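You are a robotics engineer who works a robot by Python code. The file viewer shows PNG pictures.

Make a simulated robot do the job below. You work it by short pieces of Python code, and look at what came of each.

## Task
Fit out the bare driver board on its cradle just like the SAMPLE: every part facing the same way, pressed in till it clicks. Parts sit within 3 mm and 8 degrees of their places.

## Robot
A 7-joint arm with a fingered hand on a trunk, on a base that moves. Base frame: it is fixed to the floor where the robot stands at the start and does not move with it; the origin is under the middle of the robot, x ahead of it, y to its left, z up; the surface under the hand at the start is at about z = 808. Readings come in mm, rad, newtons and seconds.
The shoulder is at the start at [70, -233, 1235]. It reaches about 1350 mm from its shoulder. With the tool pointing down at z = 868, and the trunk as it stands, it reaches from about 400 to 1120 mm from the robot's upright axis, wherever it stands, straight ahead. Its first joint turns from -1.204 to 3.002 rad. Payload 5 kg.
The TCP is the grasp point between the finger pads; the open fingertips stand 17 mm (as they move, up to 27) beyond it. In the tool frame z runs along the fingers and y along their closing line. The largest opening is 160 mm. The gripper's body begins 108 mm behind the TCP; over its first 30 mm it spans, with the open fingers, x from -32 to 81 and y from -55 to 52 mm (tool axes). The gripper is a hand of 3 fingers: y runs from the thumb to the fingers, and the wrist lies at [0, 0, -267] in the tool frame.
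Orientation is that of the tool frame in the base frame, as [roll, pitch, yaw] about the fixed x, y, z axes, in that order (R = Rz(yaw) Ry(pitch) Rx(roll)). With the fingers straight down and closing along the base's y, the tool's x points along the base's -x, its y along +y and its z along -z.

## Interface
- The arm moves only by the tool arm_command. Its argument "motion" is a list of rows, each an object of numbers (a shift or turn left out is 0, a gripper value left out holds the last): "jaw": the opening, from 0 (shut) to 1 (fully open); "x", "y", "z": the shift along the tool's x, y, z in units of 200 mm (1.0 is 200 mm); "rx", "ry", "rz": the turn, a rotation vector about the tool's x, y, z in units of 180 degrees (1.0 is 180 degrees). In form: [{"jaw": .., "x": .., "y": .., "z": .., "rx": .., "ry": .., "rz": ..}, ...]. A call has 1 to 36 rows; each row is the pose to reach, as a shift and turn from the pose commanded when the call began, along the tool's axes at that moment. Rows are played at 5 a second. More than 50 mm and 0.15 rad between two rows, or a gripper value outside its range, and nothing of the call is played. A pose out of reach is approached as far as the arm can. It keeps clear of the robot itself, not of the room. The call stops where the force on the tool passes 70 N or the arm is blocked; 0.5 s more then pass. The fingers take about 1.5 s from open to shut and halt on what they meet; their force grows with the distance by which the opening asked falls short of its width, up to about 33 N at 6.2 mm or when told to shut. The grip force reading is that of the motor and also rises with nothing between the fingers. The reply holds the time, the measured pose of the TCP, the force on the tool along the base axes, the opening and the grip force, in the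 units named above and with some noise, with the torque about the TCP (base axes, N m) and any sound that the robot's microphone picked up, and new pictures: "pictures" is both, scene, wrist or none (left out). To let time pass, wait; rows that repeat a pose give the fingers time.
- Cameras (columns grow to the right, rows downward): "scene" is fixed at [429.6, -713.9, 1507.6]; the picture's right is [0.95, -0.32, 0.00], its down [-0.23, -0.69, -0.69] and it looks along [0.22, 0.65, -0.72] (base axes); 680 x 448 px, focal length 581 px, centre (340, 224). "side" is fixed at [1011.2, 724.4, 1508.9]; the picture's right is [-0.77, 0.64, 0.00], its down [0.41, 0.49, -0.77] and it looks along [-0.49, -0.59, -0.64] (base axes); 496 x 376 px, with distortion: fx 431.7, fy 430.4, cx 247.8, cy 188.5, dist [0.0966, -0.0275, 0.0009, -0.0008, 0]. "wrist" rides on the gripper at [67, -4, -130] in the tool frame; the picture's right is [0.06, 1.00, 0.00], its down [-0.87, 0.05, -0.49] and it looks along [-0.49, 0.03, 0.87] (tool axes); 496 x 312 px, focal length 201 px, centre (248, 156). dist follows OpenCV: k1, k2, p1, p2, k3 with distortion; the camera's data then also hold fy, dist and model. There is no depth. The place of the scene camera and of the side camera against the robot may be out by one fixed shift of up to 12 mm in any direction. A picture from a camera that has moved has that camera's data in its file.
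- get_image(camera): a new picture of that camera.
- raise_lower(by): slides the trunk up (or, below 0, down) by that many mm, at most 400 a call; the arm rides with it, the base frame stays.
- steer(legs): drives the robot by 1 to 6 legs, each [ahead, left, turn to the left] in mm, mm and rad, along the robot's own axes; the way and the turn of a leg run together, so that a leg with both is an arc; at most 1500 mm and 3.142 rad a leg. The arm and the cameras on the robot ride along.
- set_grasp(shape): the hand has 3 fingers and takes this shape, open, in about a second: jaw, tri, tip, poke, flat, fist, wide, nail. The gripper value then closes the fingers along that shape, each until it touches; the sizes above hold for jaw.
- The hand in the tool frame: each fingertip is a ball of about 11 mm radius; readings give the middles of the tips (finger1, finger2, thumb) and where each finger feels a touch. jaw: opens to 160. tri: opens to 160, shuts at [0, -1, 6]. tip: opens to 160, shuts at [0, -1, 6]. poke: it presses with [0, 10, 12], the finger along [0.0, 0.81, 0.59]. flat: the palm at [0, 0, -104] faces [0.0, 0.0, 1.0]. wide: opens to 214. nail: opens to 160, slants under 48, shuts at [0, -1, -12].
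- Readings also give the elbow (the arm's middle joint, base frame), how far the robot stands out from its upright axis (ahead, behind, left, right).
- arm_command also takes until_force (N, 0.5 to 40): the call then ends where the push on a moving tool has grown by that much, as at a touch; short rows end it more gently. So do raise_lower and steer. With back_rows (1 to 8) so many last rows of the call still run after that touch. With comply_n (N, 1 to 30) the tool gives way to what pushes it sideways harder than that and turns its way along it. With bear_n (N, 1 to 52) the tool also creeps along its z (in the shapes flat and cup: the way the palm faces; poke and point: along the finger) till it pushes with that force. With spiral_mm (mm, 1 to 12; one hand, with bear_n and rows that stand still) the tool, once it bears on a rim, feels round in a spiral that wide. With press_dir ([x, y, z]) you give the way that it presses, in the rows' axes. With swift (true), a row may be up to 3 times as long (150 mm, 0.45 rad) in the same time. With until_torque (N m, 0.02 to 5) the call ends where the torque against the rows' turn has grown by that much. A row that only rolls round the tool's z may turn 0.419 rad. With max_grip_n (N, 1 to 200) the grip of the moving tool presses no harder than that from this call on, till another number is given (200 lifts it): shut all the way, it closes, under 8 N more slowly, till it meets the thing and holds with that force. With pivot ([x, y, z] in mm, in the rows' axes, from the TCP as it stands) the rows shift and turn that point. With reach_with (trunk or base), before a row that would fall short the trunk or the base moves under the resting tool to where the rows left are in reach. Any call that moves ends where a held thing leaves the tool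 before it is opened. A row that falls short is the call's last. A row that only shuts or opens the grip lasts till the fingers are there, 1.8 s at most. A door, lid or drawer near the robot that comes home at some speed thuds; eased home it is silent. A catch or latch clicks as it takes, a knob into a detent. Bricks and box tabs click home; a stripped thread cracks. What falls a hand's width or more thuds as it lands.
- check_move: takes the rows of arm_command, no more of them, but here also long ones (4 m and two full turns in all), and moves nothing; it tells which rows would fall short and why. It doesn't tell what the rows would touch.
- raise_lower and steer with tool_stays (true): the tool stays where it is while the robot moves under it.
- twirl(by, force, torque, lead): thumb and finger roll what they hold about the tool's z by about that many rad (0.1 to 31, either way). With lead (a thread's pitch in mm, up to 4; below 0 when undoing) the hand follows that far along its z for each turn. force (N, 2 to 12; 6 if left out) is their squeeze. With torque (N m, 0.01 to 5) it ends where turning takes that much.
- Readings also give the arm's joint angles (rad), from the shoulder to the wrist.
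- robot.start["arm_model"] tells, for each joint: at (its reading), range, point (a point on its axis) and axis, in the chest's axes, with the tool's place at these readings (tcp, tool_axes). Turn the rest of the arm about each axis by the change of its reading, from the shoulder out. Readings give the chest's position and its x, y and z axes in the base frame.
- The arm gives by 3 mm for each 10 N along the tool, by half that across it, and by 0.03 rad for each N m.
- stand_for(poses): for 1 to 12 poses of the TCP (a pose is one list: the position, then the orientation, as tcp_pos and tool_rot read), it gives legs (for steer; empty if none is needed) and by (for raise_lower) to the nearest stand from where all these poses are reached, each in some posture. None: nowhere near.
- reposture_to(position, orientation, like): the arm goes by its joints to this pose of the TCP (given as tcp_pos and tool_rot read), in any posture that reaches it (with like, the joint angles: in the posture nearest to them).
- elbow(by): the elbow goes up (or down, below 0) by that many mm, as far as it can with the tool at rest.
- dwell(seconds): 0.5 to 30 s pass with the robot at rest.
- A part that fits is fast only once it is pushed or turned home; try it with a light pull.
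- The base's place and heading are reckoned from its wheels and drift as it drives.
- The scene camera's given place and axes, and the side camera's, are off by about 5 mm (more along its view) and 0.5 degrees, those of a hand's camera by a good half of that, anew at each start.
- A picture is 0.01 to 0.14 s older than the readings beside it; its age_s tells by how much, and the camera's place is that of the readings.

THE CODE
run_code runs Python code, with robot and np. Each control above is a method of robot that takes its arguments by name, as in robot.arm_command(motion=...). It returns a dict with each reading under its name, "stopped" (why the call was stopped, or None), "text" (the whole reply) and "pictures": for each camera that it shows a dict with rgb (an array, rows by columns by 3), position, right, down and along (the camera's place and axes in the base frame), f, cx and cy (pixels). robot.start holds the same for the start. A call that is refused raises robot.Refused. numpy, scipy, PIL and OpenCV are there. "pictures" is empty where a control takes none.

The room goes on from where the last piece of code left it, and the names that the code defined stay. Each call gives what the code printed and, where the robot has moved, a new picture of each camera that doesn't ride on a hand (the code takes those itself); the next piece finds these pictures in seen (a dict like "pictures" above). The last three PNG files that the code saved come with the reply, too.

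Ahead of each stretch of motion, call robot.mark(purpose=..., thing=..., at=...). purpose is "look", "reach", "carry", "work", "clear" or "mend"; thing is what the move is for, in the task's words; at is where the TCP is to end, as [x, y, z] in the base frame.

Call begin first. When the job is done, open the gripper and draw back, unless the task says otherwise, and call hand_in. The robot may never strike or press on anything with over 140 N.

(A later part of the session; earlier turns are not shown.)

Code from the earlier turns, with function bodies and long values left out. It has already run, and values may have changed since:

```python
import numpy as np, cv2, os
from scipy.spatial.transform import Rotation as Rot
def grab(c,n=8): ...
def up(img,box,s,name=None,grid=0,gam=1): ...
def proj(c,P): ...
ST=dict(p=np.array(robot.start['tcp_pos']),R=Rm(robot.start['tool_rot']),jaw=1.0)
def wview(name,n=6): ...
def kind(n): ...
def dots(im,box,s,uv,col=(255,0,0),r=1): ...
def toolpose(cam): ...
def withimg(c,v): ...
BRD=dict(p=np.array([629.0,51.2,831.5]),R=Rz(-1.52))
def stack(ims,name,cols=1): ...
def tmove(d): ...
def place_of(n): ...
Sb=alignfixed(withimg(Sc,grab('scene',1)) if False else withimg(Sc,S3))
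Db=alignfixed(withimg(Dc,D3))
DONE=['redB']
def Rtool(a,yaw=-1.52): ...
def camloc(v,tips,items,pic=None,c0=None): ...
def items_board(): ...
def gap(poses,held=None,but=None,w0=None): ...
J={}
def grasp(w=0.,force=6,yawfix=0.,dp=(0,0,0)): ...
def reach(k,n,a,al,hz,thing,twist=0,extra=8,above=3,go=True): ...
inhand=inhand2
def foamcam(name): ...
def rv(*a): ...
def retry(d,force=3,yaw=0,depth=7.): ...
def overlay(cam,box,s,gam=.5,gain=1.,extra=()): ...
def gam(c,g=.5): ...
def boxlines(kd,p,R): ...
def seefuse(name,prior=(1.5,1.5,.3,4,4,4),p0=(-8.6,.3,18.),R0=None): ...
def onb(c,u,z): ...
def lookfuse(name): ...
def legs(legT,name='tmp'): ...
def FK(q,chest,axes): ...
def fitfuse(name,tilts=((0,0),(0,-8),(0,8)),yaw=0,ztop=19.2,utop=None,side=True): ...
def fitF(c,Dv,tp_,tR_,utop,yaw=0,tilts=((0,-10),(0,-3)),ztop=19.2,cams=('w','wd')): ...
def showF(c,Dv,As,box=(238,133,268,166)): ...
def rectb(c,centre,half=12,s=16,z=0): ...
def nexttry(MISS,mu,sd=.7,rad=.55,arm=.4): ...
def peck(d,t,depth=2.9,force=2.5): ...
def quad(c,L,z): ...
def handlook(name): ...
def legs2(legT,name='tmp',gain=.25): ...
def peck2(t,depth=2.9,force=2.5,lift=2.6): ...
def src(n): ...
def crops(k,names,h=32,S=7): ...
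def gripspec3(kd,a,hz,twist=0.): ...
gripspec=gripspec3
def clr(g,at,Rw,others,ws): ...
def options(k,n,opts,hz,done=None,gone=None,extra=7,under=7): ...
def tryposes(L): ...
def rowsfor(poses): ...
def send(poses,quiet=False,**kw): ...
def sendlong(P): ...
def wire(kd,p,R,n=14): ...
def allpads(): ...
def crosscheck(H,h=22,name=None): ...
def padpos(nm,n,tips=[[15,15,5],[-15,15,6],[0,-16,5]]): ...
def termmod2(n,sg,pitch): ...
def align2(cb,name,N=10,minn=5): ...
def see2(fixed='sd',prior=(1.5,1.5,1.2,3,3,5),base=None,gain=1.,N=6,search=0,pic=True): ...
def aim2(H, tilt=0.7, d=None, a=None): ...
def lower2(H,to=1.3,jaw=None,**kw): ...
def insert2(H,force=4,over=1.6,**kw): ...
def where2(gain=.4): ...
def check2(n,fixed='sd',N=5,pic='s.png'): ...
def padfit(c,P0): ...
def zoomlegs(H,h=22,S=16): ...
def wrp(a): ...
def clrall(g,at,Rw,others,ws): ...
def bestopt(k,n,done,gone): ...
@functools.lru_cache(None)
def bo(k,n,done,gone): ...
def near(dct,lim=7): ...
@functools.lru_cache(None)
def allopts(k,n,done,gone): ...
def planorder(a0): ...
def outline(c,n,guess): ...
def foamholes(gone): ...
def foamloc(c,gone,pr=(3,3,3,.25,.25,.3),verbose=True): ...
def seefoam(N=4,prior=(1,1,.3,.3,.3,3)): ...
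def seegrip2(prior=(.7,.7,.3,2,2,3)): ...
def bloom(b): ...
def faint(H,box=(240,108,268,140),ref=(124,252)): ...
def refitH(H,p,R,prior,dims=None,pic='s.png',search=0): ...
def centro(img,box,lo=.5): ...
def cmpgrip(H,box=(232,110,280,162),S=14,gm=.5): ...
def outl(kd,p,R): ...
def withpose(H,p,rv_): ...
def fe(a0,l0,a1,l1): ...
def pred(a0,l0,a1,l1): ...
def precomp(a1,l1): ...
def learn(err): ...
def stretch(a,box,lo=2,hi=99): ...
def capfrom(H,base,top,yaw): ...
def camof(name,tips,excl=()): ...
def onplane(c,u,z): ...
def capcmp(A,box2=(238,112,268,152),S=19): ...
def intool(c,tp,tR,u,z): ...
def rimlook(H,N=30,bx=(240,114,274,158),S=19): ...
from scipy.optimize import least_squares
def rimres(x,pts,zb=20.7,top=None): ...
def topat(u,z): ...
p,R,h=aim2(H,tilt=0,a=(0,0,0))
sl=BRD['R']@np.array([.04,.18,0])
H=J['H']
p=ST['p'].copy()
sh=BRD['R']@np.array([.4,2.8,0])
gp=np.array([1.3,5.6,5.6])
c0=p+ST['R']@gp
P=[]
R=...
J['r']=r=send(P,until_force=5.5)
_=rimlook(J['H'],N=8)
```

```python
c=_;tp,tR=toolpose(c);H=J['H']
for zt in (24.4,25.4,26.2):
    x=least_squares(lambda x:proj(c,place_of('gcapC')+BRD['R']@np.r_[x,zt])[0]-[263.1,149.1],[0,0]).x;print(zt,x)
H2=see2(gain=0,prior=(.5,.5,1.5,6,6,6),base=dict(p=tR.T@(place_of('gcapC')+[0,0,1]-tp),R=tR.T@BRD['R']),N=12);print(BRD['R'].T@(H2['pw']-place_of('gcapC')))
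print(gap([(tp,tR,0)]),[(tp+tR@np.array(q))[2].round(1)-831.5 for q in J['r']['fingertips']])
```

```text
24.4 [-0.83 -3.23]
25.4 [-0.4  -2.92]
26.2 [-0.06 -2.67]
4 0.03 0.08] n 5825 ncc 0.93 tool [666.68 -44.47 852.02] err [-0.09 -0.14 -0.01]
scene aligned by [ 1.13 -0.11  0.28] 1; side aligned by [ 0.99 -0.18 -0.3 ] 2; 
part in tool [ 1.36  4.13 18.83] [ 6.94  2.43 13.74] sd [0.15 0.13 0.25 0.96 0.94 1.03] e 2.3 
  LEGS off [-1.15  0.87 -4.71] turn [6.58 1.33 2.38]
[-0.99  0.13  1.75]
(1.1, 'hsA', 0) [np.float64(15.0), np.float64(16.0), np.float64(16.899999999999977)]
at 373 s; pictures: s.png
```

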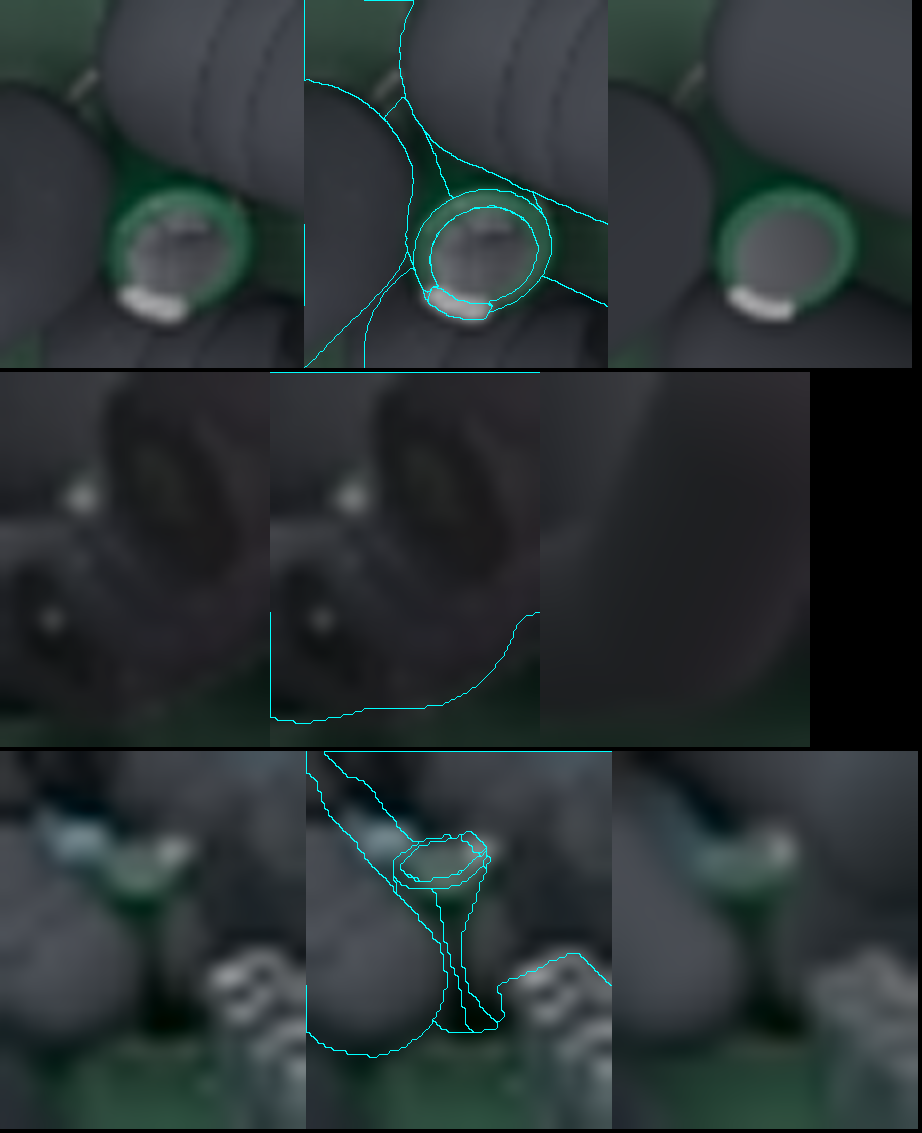

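```python
p=ST['p'].copy();gp=np.array([.7,5.8,4.5]);c0=p+ST['R']@gp;sh=BRD['R']@np.array([.25,2.1,0]);P=[]
for f,z in ((.5,.2),(1,.6),(1,1.3),(1,2.0)):
    R=Rot.from_rotvec(BRD['R'][:,0]*np.radians(2.5*f)).as_matrix()@ST['R'];P.append((c0+sh*f-[0,0,z]-R@gp,R,None))
print(gap([(P[2][0],P[2][1],0)]),gap([(P[2][0],P[2][1],6/160)]))
robot.mark(purpose='work',thing=J['thing'],at=[float(x) for x in P[2][0]])
J['r']=r=send(P,until_force=4);print(r['fingertips']);J['H']=H2;s=where2();c=rimlook(J['H'],N=8)
```

```text
(0.1, 'hsA', 0) (-0.9, 'hsA', 0)
t 374.1 tcp [666.8, -40.7, 851.2] err [-0.28  1.73  0.96] rot err deg [ 0.19 -0.37 -0.26] F [-0.1, 0.3, 2.6] T [-0.04, -0.01, 0.04] w 0.0 ff 7.3 stop None
   | touch: [[7.0, 7.3, 4.1], [-7.2, 6.6, 4.0], [-0.7, 2.1, 2.9]]
   | joints allow a turn about the tool's z of: [4.887, -1.047]
   | heard: pop, snap
[[15.6, 8.2, 5.7], [-15.3, 5.6, 5.1], [-0.2, -7.9, 3.0]]
tool [667.16 -41.56 850.4 ] err [0.08 0.87 0.16] seat off [-0.53  3.95 -0.01] legs [-0.68  5.   -6.42]
side aligned by [ 0.93 -0.12 -0.34] 2;
at 374 s; pictures: scene, side, t.png
```

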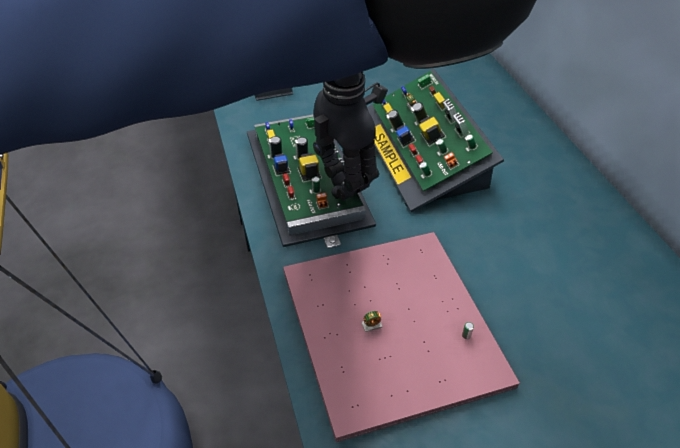

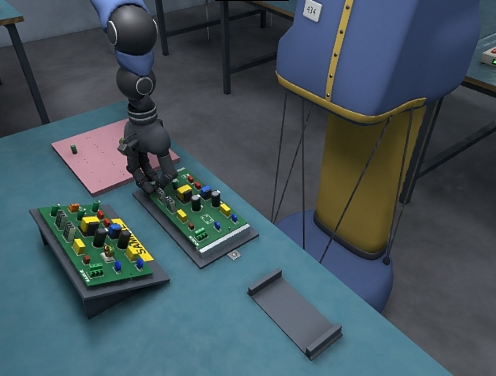

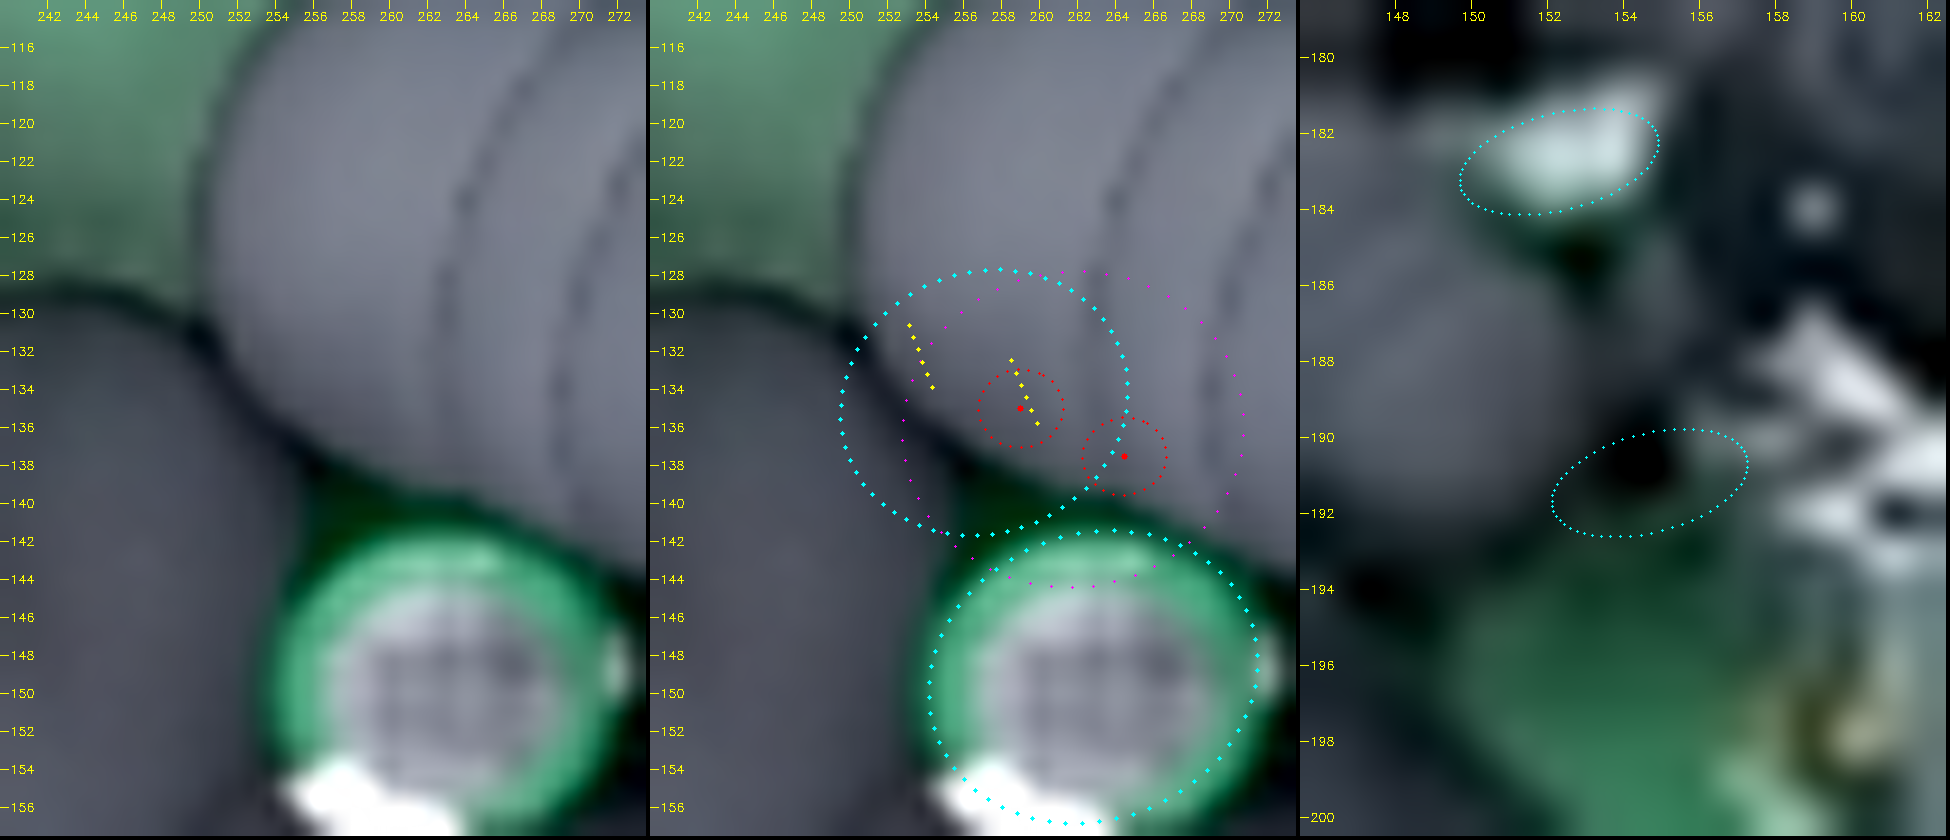

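```python
Sv=grab('scene',16);Dv=grab('side',16);v=wview('tmp',8);cs_=withimg(align2(Sb,'scene')[0],Sv);cd=withimg(align2(Db,'side')[0],Dv);ims=[]
for cam,hh in ((cs_,26),(cd,22),(withimg(c,v),70)):
    u=proj(cam,place_of('hsA')+[0,0,15])[0].astype(int);u=np.clip(u,hh,[10000,10000]);bx=(u[0]-hh,u[1]-hh,u[0]+hh,u[1]+hh);S=int(310/hh);im=up(cam['rgbf']*1.5,bx,S,None,5,.7);i2=im.copy()
    for n in ('hsA','hsB'):dots(i2,bx,S,proj(cam,wire('hs',place_of(n),BRD['R'])),(0,255,255),1)
    ims+=[im,i2]
stack(ims[0::2]+ims[1::2],'t.png',3)
```

```text
scene aligned by [ 1.13 -0.11  0.28] 1; side aligned by [ 0.93 -0.12 -0.34] 2;
at 374 s; pictures: t.png
```

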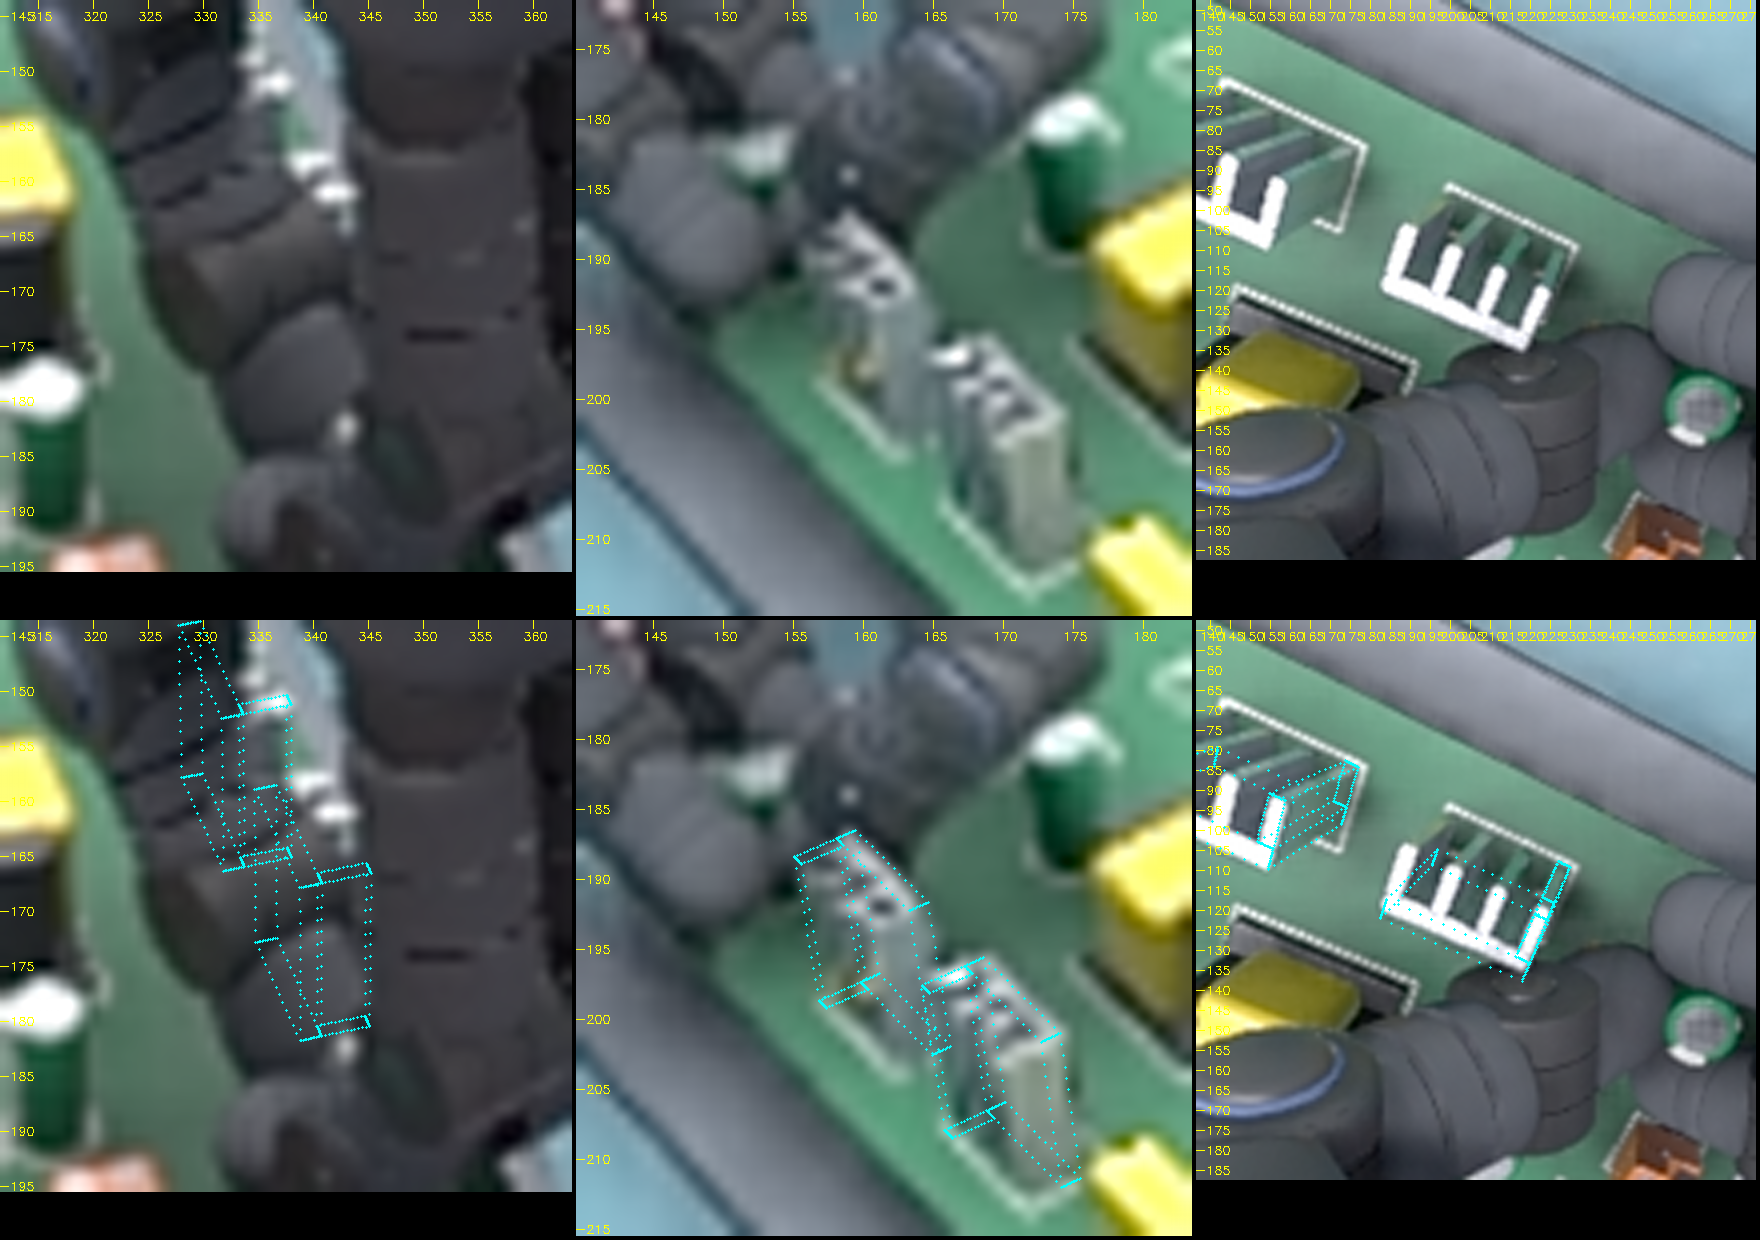

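```python
def seat(n,c,cs,tips,prior=(2,2,2,5,5,5),pic=None,piv=7):
    tp,tR=toolpose(c);G=inhand(n,[c]+cs,tp,tR,tR.T@(place_of(n)-tp),tR.T@BRD['R'],tips,prior=prior,pivot=(0,0,piv),plane=(BRD['p'],BRD['R']),search=0)
    print('SEAT',n,BRD['R'].T@(G['pw']-place_of(n)),np.degrees(Rot.from_matrix(BRD['R'].T@G['Rw']).as_rotvec()),'e',round(G['e'],1))
    if pic:stack([q.pic() for q in G['V']],pic)
    return G
cw=withimg(c,v);keepJ=dict(J)
Gh=seat('hsA',cw,[cs_,cd],J['r']['fingertips'],pic='s.png');Gh2=seat('hsB',cw,[cs_,cd],J['r']['fingertips'])
Gc=seat('gcapC',cw,[cs_,cd],J['r']['fingertips'],prior=(.3,.3,2,5,5,5),piv=0,pic='t.png')
```

```text
SEAT hsA [-0.  0.  0.] [-0.  0. -0.] e 4.2
SEAT hsB [-0.04 -0.01  0.05] [ 0.06 -0.05 -0.19] e 3.8
SEAT gcapC [ 0.19 -0.22  0.52] [-0.33 -1.3   2.52] e 2.6
at 374 s; pictures: s.png, t.png
```

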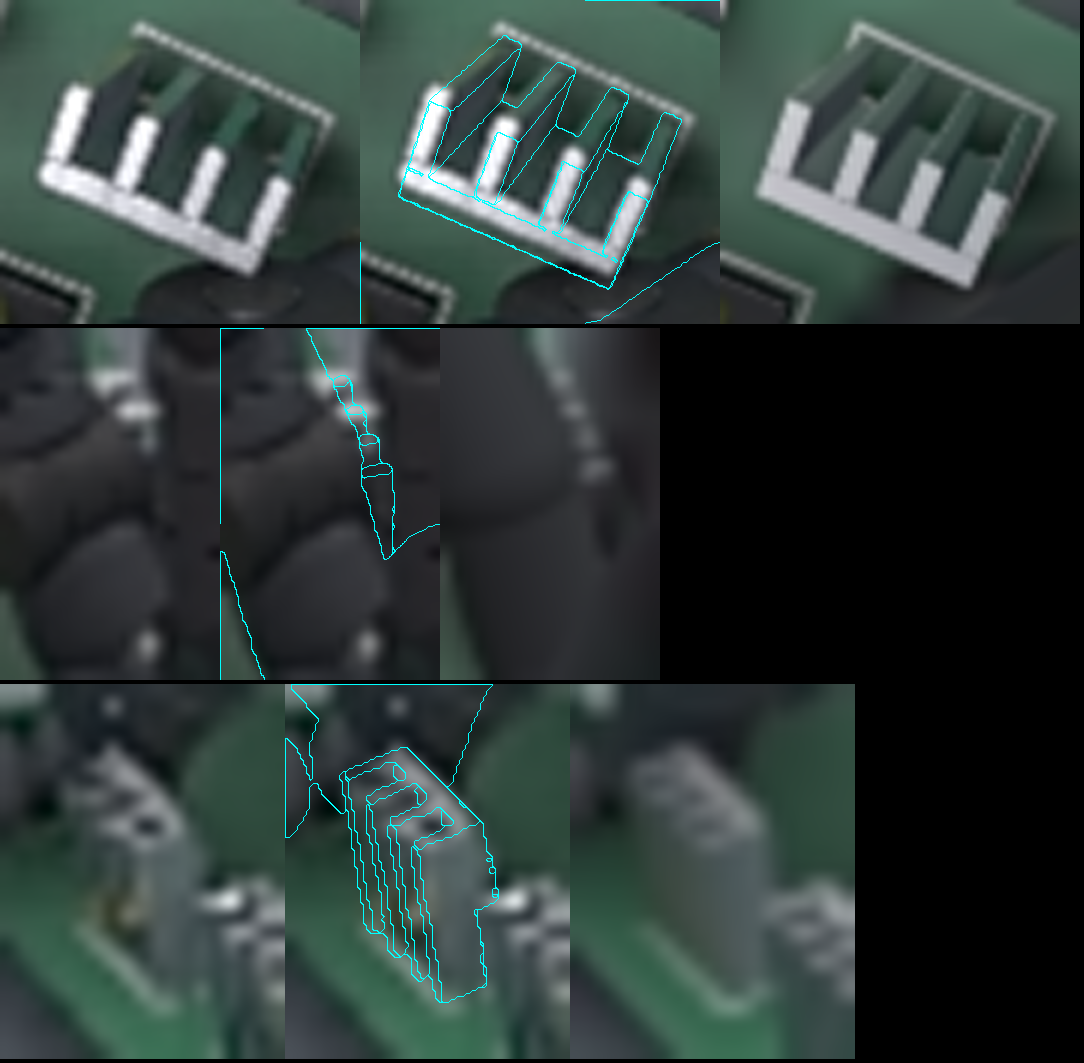

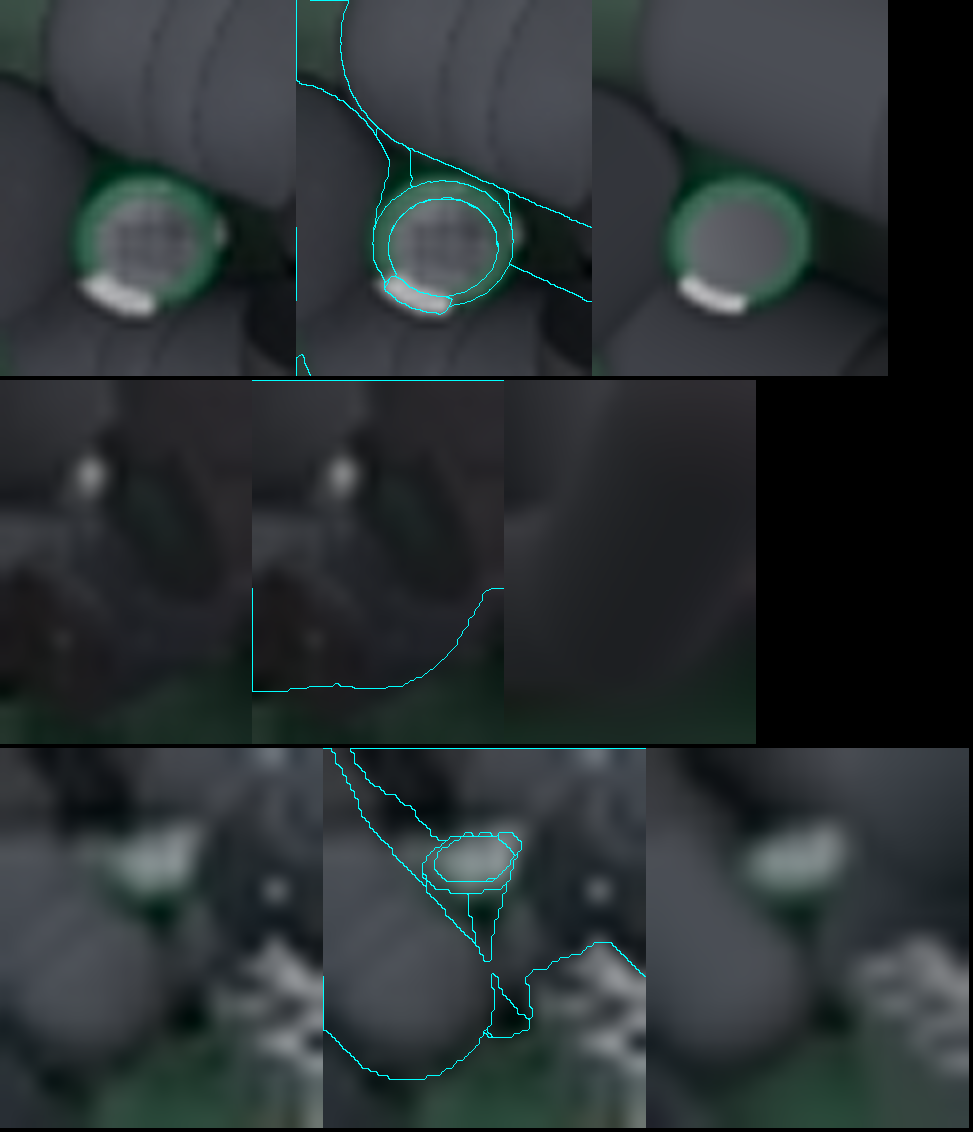

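```python
J.clear();J.update(keepJ);p=ST['p'].copy();R=ST['R'];ey=R[:,1]*[1,1,0];ex=R[:,0]*[1,1,0];R1=Rtool(-112)
robot.mark(purpose='clear',thing='green capacitor',at=[float(x) for x in p+4*ey+[0,0,37]])
mid=Rot.from_rotvec(Rot.from_matrix(R1@R.T).as_rotvec()*.3).as_matrix()@R
P=[(p+1.5*ey+[0,0,.3],R,None),(p+3*ey+[0,0,.8],R,5/160),(p+4*ey-.5*ex+[0,0,2.2],R,None),(p+4.2*ey-1*ex+[0,0,8],R,None),(p+4.2*ey-1*ex+[0,0,22],mid,None),(p+4.2*ey-1*ex+[0,0,37],R1,None)]
print([gap([(q[0],q[1],5/160)])[0] for q in P])
J['r']=send(P,max_grip_n=1.5);DONE.append('gcapC');G=check2('gcapC',pic='t.png');G=check2('hsA')
```

```text
[-0.9, -0.8, -0.6, -0.4, 0.3, 0.9]
t 375.8 tcp [666.2, -42.8, 886.9] err [-1.46  3.56 -0.5 ] rot err deg [ 0.11 -0.2  -0.2 ] F [-0.5, 0.2, -0.3] T [-0.02, 0.0, -0.03] w 5.2 ff 0.1 stop None
   | joints allow a turn about the tool's z of: [4.887, -1.047]
scene aligned by [0.7  0.27 0.51] 1; side aligned by [ 0.44  0.29 -0.55] 2; 
SEAT gcapC [-0.39 -0.28 -0.04] [-0.23  0.1   0.13] e 2.7
scene aligned by [0.7  0.27 0.51] 1; side aligned by [ 0.44  0.29 -0.55] 2; 
SEAT hsA [ 0. -0.  0.] [-0.  0. -0.] e 3.8
at 376 s; pictures: scene, side, t.png, s.png
```

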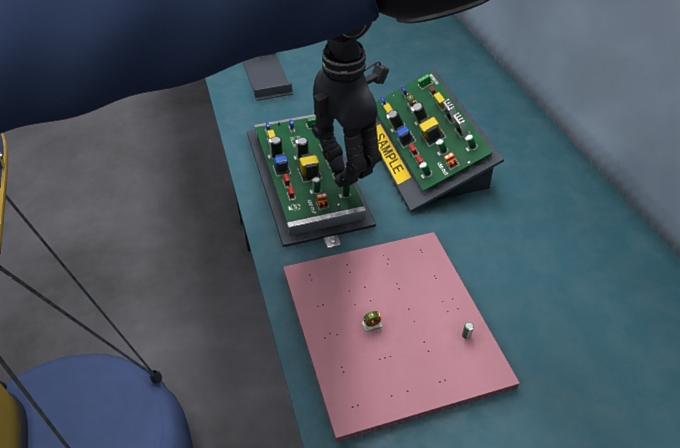

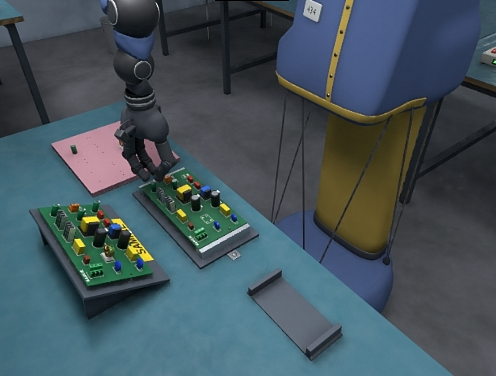

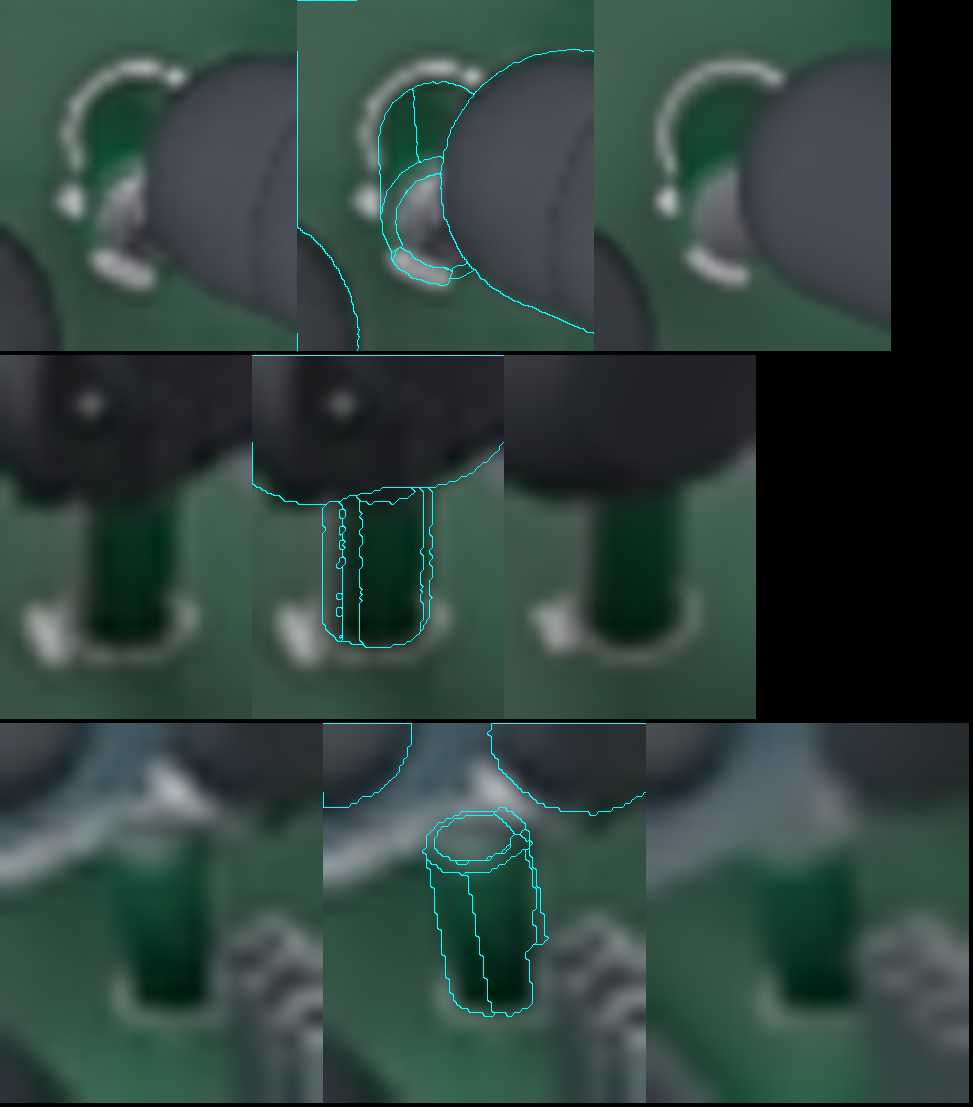

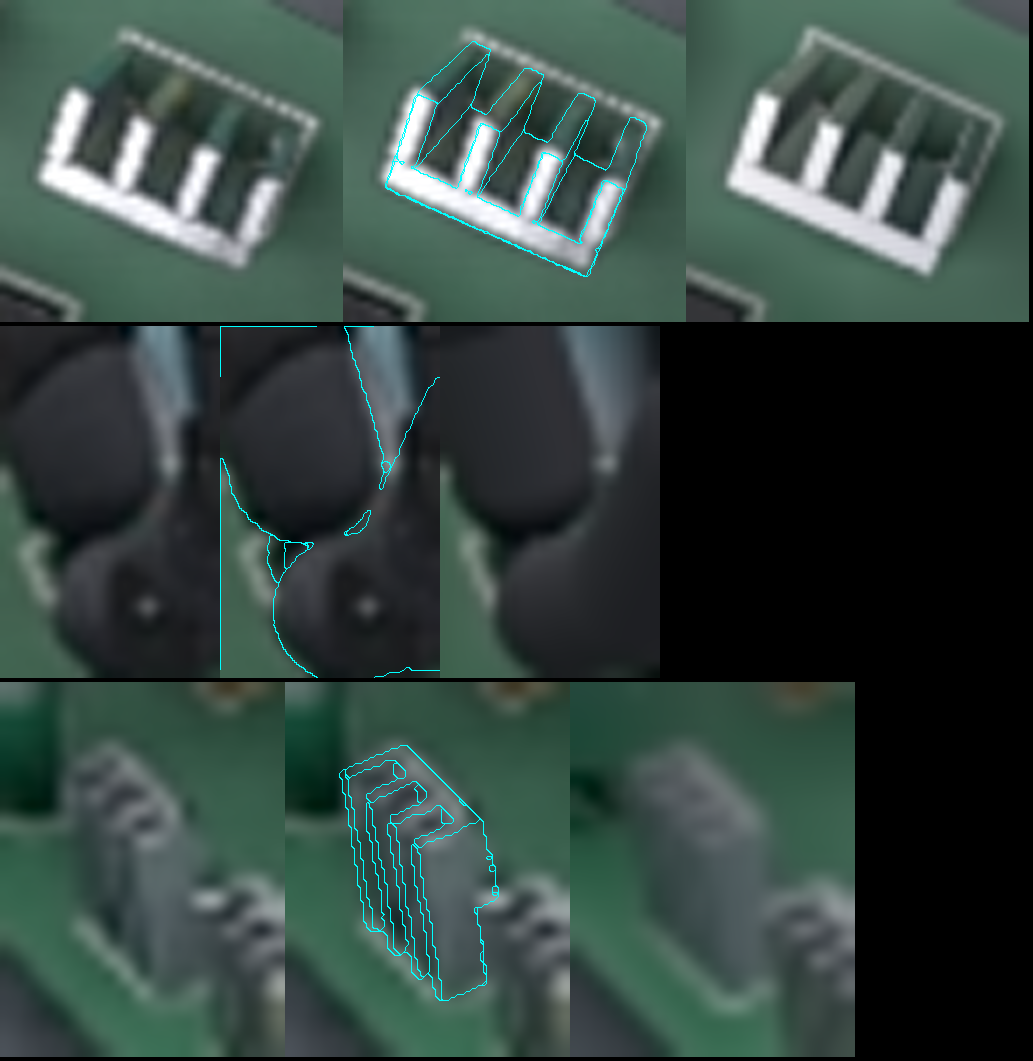

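```python
R=ST['R'];tgt=place_of('hsA')+BRD['R']@[.3,1.5,31.6]-R@np.array([0,-18.3,18.4]);print(tgt,ST['p'])
print([(BRD['R'].T@(tgt+R@np.array(q)-BRD['p'])).round(1) for q in J['r']['fingertips']],gap([(tgt-[0,0,2],R,5/160)],but='hsA'))
robot.mark(purpose='mend',thing='heatsink',at=[float(x) for x in tgt])
p=ST['p'].copy();P=[((p+tgt)/2*[1,1,0]+[0,0,p[2]],R,None),(tgt+[0,0,4],R,None)]+[(tgt+[0,0,z],R,None) for z in (2,.7,-.6,-1.9,-3.2,-4.5)]
J['r']=r=send(P,until_force=6,max_grip_n=8);print(r['fingertips'])
```

```text
[678.41 -19.8  881.5 ] [666.5  -44.95 885.99]
[array([ 70.6, -75.7,  44. ]), array([ 42.4, -87.2,  44.3]), array([ 45.7, -55.6,  45. ])] (6.1, 'gcapC', 0)
t 378.6 tcp [678.6, -19.9, 884.4] err [ 0.19 -0.1   7.4 ] rot err deg [ 0.09 -0.15 -0.2 ] F [-0.2, -0.4, 0.8] T [-0.01, 0.04, -0.01] w 5.8 ff 0.1 stop stopped in row 8: the force on the tool changed by as much as was asked; the commanded pose now lies on the row's line, as far along as the tool got
   | touch: [-, -, [-3.3, -16.5, 19.6]]
   | joints allow a turn about the tool's z of: [4.887, -1.047]
   | heard: snap
   | stopped in row 8: the force on the tool changed by as much as was asked; the commanded pose now lies on the row's line, as far along as the tool got
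[[15.7, 12.8, 6.0], [-14.8, 12.9, 5.7], [-0.3, -13.6, 5.2]]
at 379 s; pictures: scene, side
```

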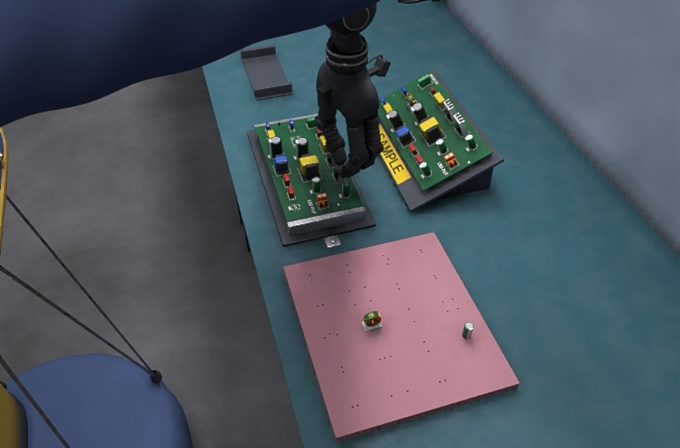

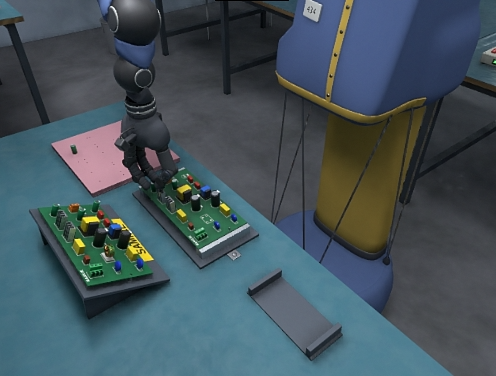

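```python
v=wview('tmp',6);c,msg=camloc(v,J['r']['fingertips'],items_board());tp,tR=toolpose(c);print(msg[-20:],tp,ST['p']);ST['p']=tp.copy()
ob={m:(kind(m),place_of(m),BRD['R']) for m in DONE}
for a in range(-30,25,5):
    g=gripspec('gcap',a,22,-27);print(a,a-27,clr(g,place_of('gcapA'),BRD['R'],ob,(g['w']+3,0)))
for a in range(-180,-140,5):
    g=gripspec('gcap',a,22,27);print(a,a+27,clr(g,place_of('gcapA'),BRD['R'],ob,(g['w']+3,0)))
for a in range(-180,180,15):
    for hz in (24.5,):
        g=gripspec('toroid',a,hz,0);print('tor',a,round(g['w'],1),clr(g,place_of('toroid'),BRD['R'],ob,(g['w']+4,max(g['w']-4,0)))) if a%90==0 else None
```

```text
.08] n 6145 ncc 0.91 [678.7  -21.07 882.27] [678.41 -19.8  877.  ]
-30 -57 {'redA': 3.3}
-25 -52 {'redA': 4.9}
-20 -47 {'redA': 6.4}
-15 -42 {'orange': 6.9, 'redA': 7.9}
-10 -37 {'orange': 5.7}
-5 -32 {'orange': 4.7}
0 -27 {'orange': 4.1}
5 -22 {'orange': 3.7}
10 -17 {'orange': 3.7, 'redA': 7.0}
15 -12 {'orange': 3.8, 'redA': 5.9}
20 -7 {'orange': 4.2, 'redA': 4.8}
-180 -153 {'orange': 1.1}
-175 -148 {'orange': 1.5}
-170 -143 {'orange': 2.5}
-165 -138 {'orange': 3.6, 'redA': 7.9}
-160 -133 {'orange': 5.2, 'redA': 6.4}
-155 -128 {'redA': 4.9, 'orange': 6.9}
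-150 -123 {'redA': 3.3}
-145 -118 {'redA': 1.7}
tor -180 10.9 {'yboxB': 4.5, 'yboxA': 6.0}
tor -90 17.5 {'bcapB': -5.8, 'discB': -5.5, 'bcapA': 6.3}
tor 0 10.9 {'bcapA': -6.9, 'yboxA': 3.3}
tor 90 17.5 {'bcapB': -10.5, 'discB': 4.0}
at 379 s; pictures: none, as the robot has not moved
```

```python
DONE.remove('hsA');DONE.append('hsA')
P=reach('gcap3','gcapA',-7,-97,21.5,'green capacitor',twist=-27,extra=8,above=3.5,go=False);print([q[0].round(0) for q in P[:4]])
Hf=reach('gcap3','gcapA',-7,-97,21.5,'green capacitor',twist=-27,extra=8,above=3.5)
```

```text
grip [-7.7  -0.04 21.5 ] w 9.7 tcp [ 749.81 -346.78  835.5 ] alpha -124
path rows 14 top 891 gap (0.9, 'hsA', 0)
every row is in reach
[array([679., -21., 883.]), array([682., -38., 890.]), array([687., -61., 891.]), array([694., -91., 891.])]
grip [-7.7  -0.04 21.5 ] w 9.7 tcp [ 749.81 -346.78  835.5 ] alpha -124
path rows 14 top 891 gap (0.9, 'hsA', 0)
t 381.9 tcp [747.9, -346.1, 839.6] err [-1.91  0.68  0.6 ] rot err deg [ 0.13 -0.3  -0.31] F [0.1, -0.5, 0.2] T [0.04, -0.01, 0.0] w 18.5 ff 0.0 stop None
   | joints allow a turn about the tool's z of: [5.76, -0.349]
foamloc [-0.16  2.15 -0.84 -0.15 -0.    0.03] n 20 [np.str_('bcap1'), np.str_('bcap2'), np.str_('blueT'), np.str_('gcap2'), np.str_('hs2'), np.str_('red1'), np.str_('red2'), np.str_('ybox1'), np.str_('yelT')] rms 0.08
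foam: tool [ 749.36 -346.85  839.25] err [-0.45 -0.08  0.25] part in tool [-7.61  0.11 24.88] want [-7.7  -0.04 21.5 ] turn [0.51 0.23 1.03] e 2.0 on grid [-0.12  0.11  0.32]
at 382 s; pictures: scene, side, s.png, w.png
```

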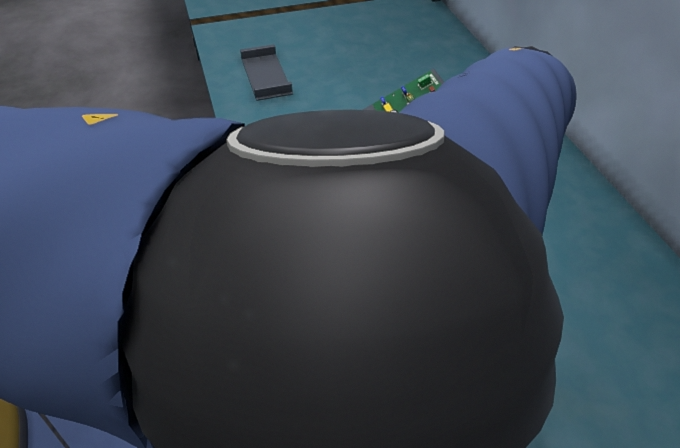

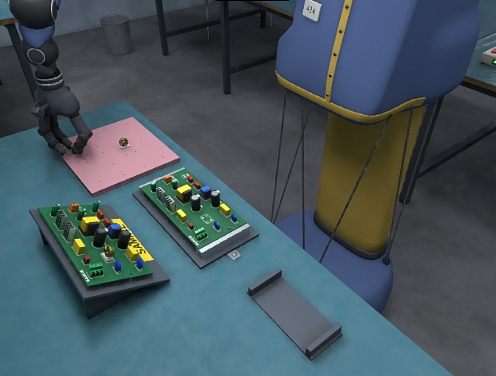

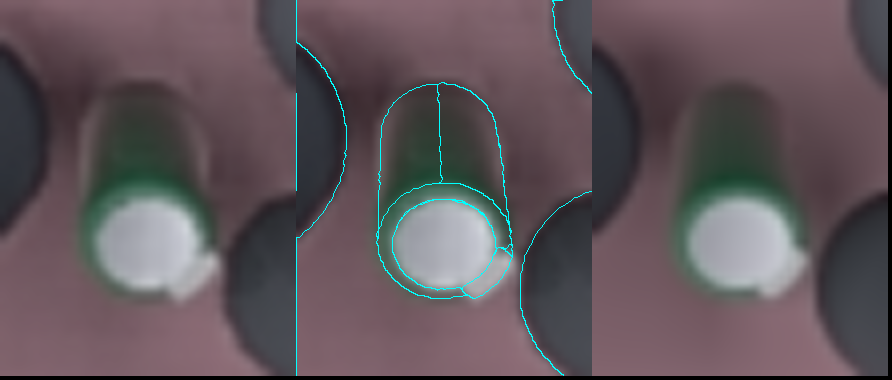

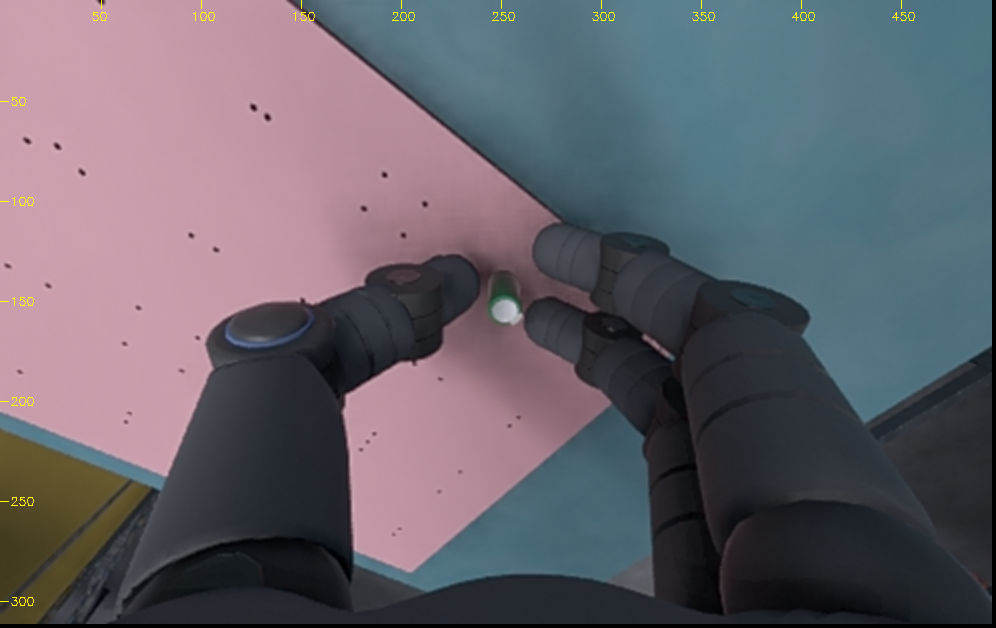

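```python
Hf=J['Hf'];p=tmove(Hf['p']-np.array([-7.7,.2,21.7]));J['r']=send([(p,ST['R'],None)]);Hf=seefoam()
```

```text
t 382.3 tcp [749.5, -346.6, 834.8] err [ 0.11  0.13 -1.28] rot err deg [ 0.13 -0.3  -0.31] F [-0.7, -0.2, -0.7] T [0.0, 0.02, 0.01] w 18.5 ff 0.1 stop None
   | joints allow a turn about the tool's z of: [5.76, -0.349]
foamloc [-1.92  1.39 -1.26 -0.13 -0.    0.13] n 21 [np.str_('bcap1'), np.str_('bcap2'), np.str_('blueT'), np.str_('gcap2'), np.str_('hs2'), np.str_('red1'), np.str_('red2'), np.str_('ybox1'), np.str_('yelT')] rms 0.05
foam: tool [ 749.96 -346.81  836.41] err [ 0.57 -0.08  0.33] part in tool [-8.28 -0.17 22.17] want [-7.7  -0.04 21.5 ] turn [ 0.64 -0.05  1.25] e 2.0 on grid [-0.2   0.22  0.17]
at 382 s; pictures: scene, side, s.png, w.png
```

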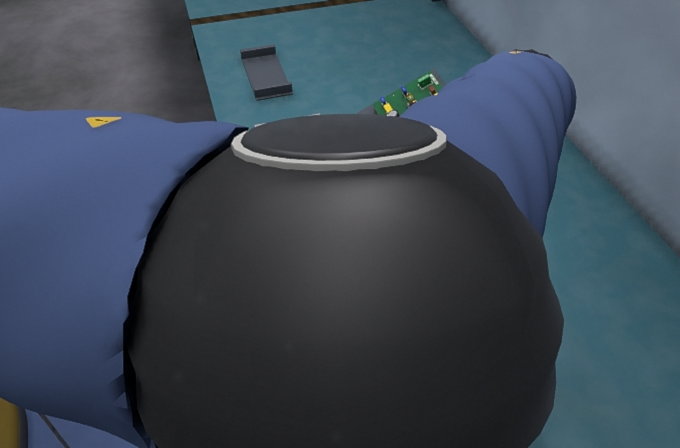

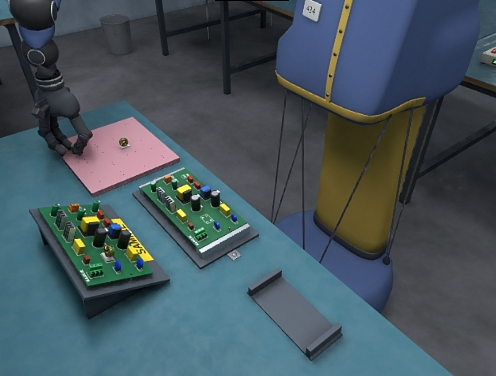

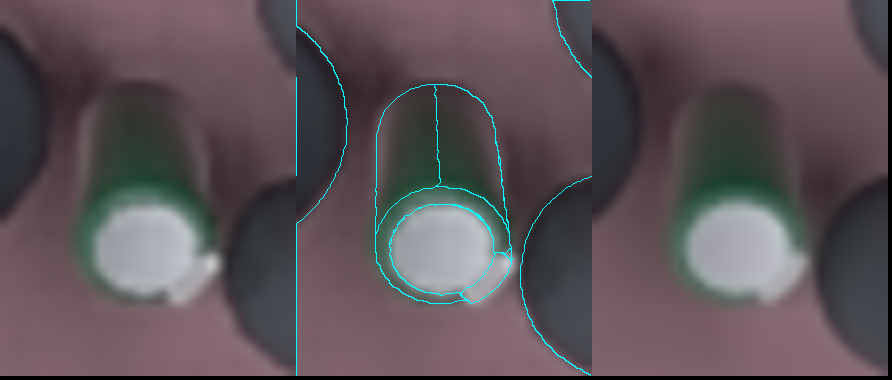

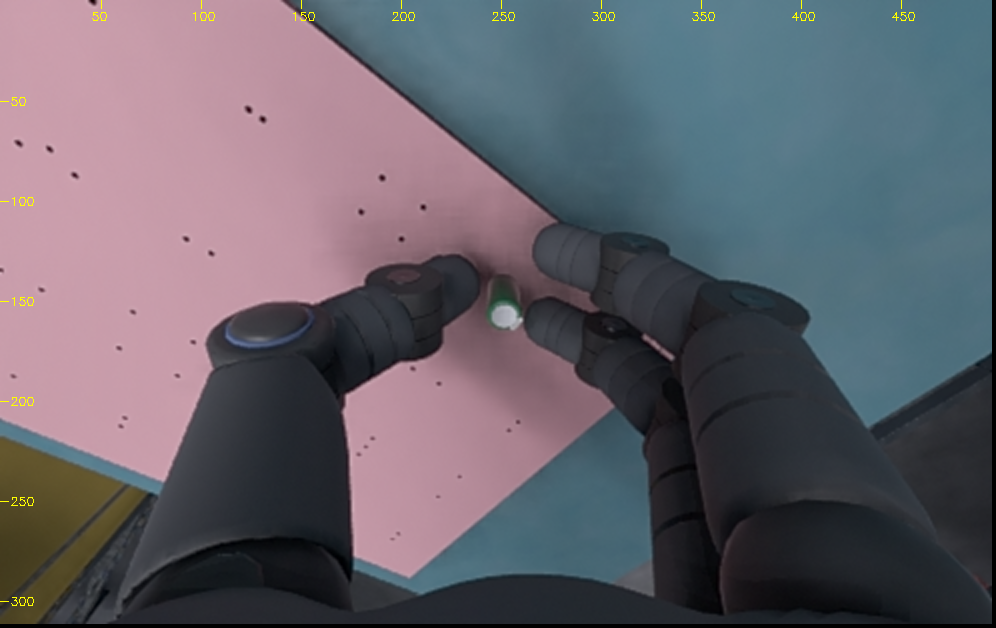

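```python
J['g']['pT']=np.array([-7.55,0.1,22.1]);grasp(w=2,force=7);G=seegrip2();print(G['p']+16*G['R'][:,2])
```

```text
t 383.8 tcp [747.0, -346.9, 836.3] err [-2.21  0.07 -0.03] rot err deg [ 0.16 -0.35 -0.31] F [-0.7, -0.3, -0.5] T [0.02, -0.03, 0.02] w 5.8 ff 7.0 stop None
   | mean force: [-0.21, 0.17, 0.16]
   | touch: [-, [-11.2, 5.9, 6.3], [-5.0, -4.9, 3.7]]
   | joints allow a turn about the tool's z of: [5.76, -0.349]
[[15.6, 8.1, 4.9], [-14.8, 14.0, 6.6], [0.0, -14.3, 3.5]]
foamloc [-0.71  1.28  0.4  -0.09 -0.    0.07] n 20 [np.str_('bcap1'), np.str_('bcap2'), np.str_('blueT'), np.str_('gcap2'), np.str_('hs2'), np.str_('red1'), np.str_('red2'), np.str_('ybox1'), np.str_('yelT')] rms 0.07
grid says [-6.86  0.18 21.86] [0.46 0.04 0.16] fit [-6.92  0.21 21.61] [ 0.1  -1.51 -1.19] e 2.4
[-7.14  0.57  5.62]
at 384 s; pictures: scene, side, d.png
```

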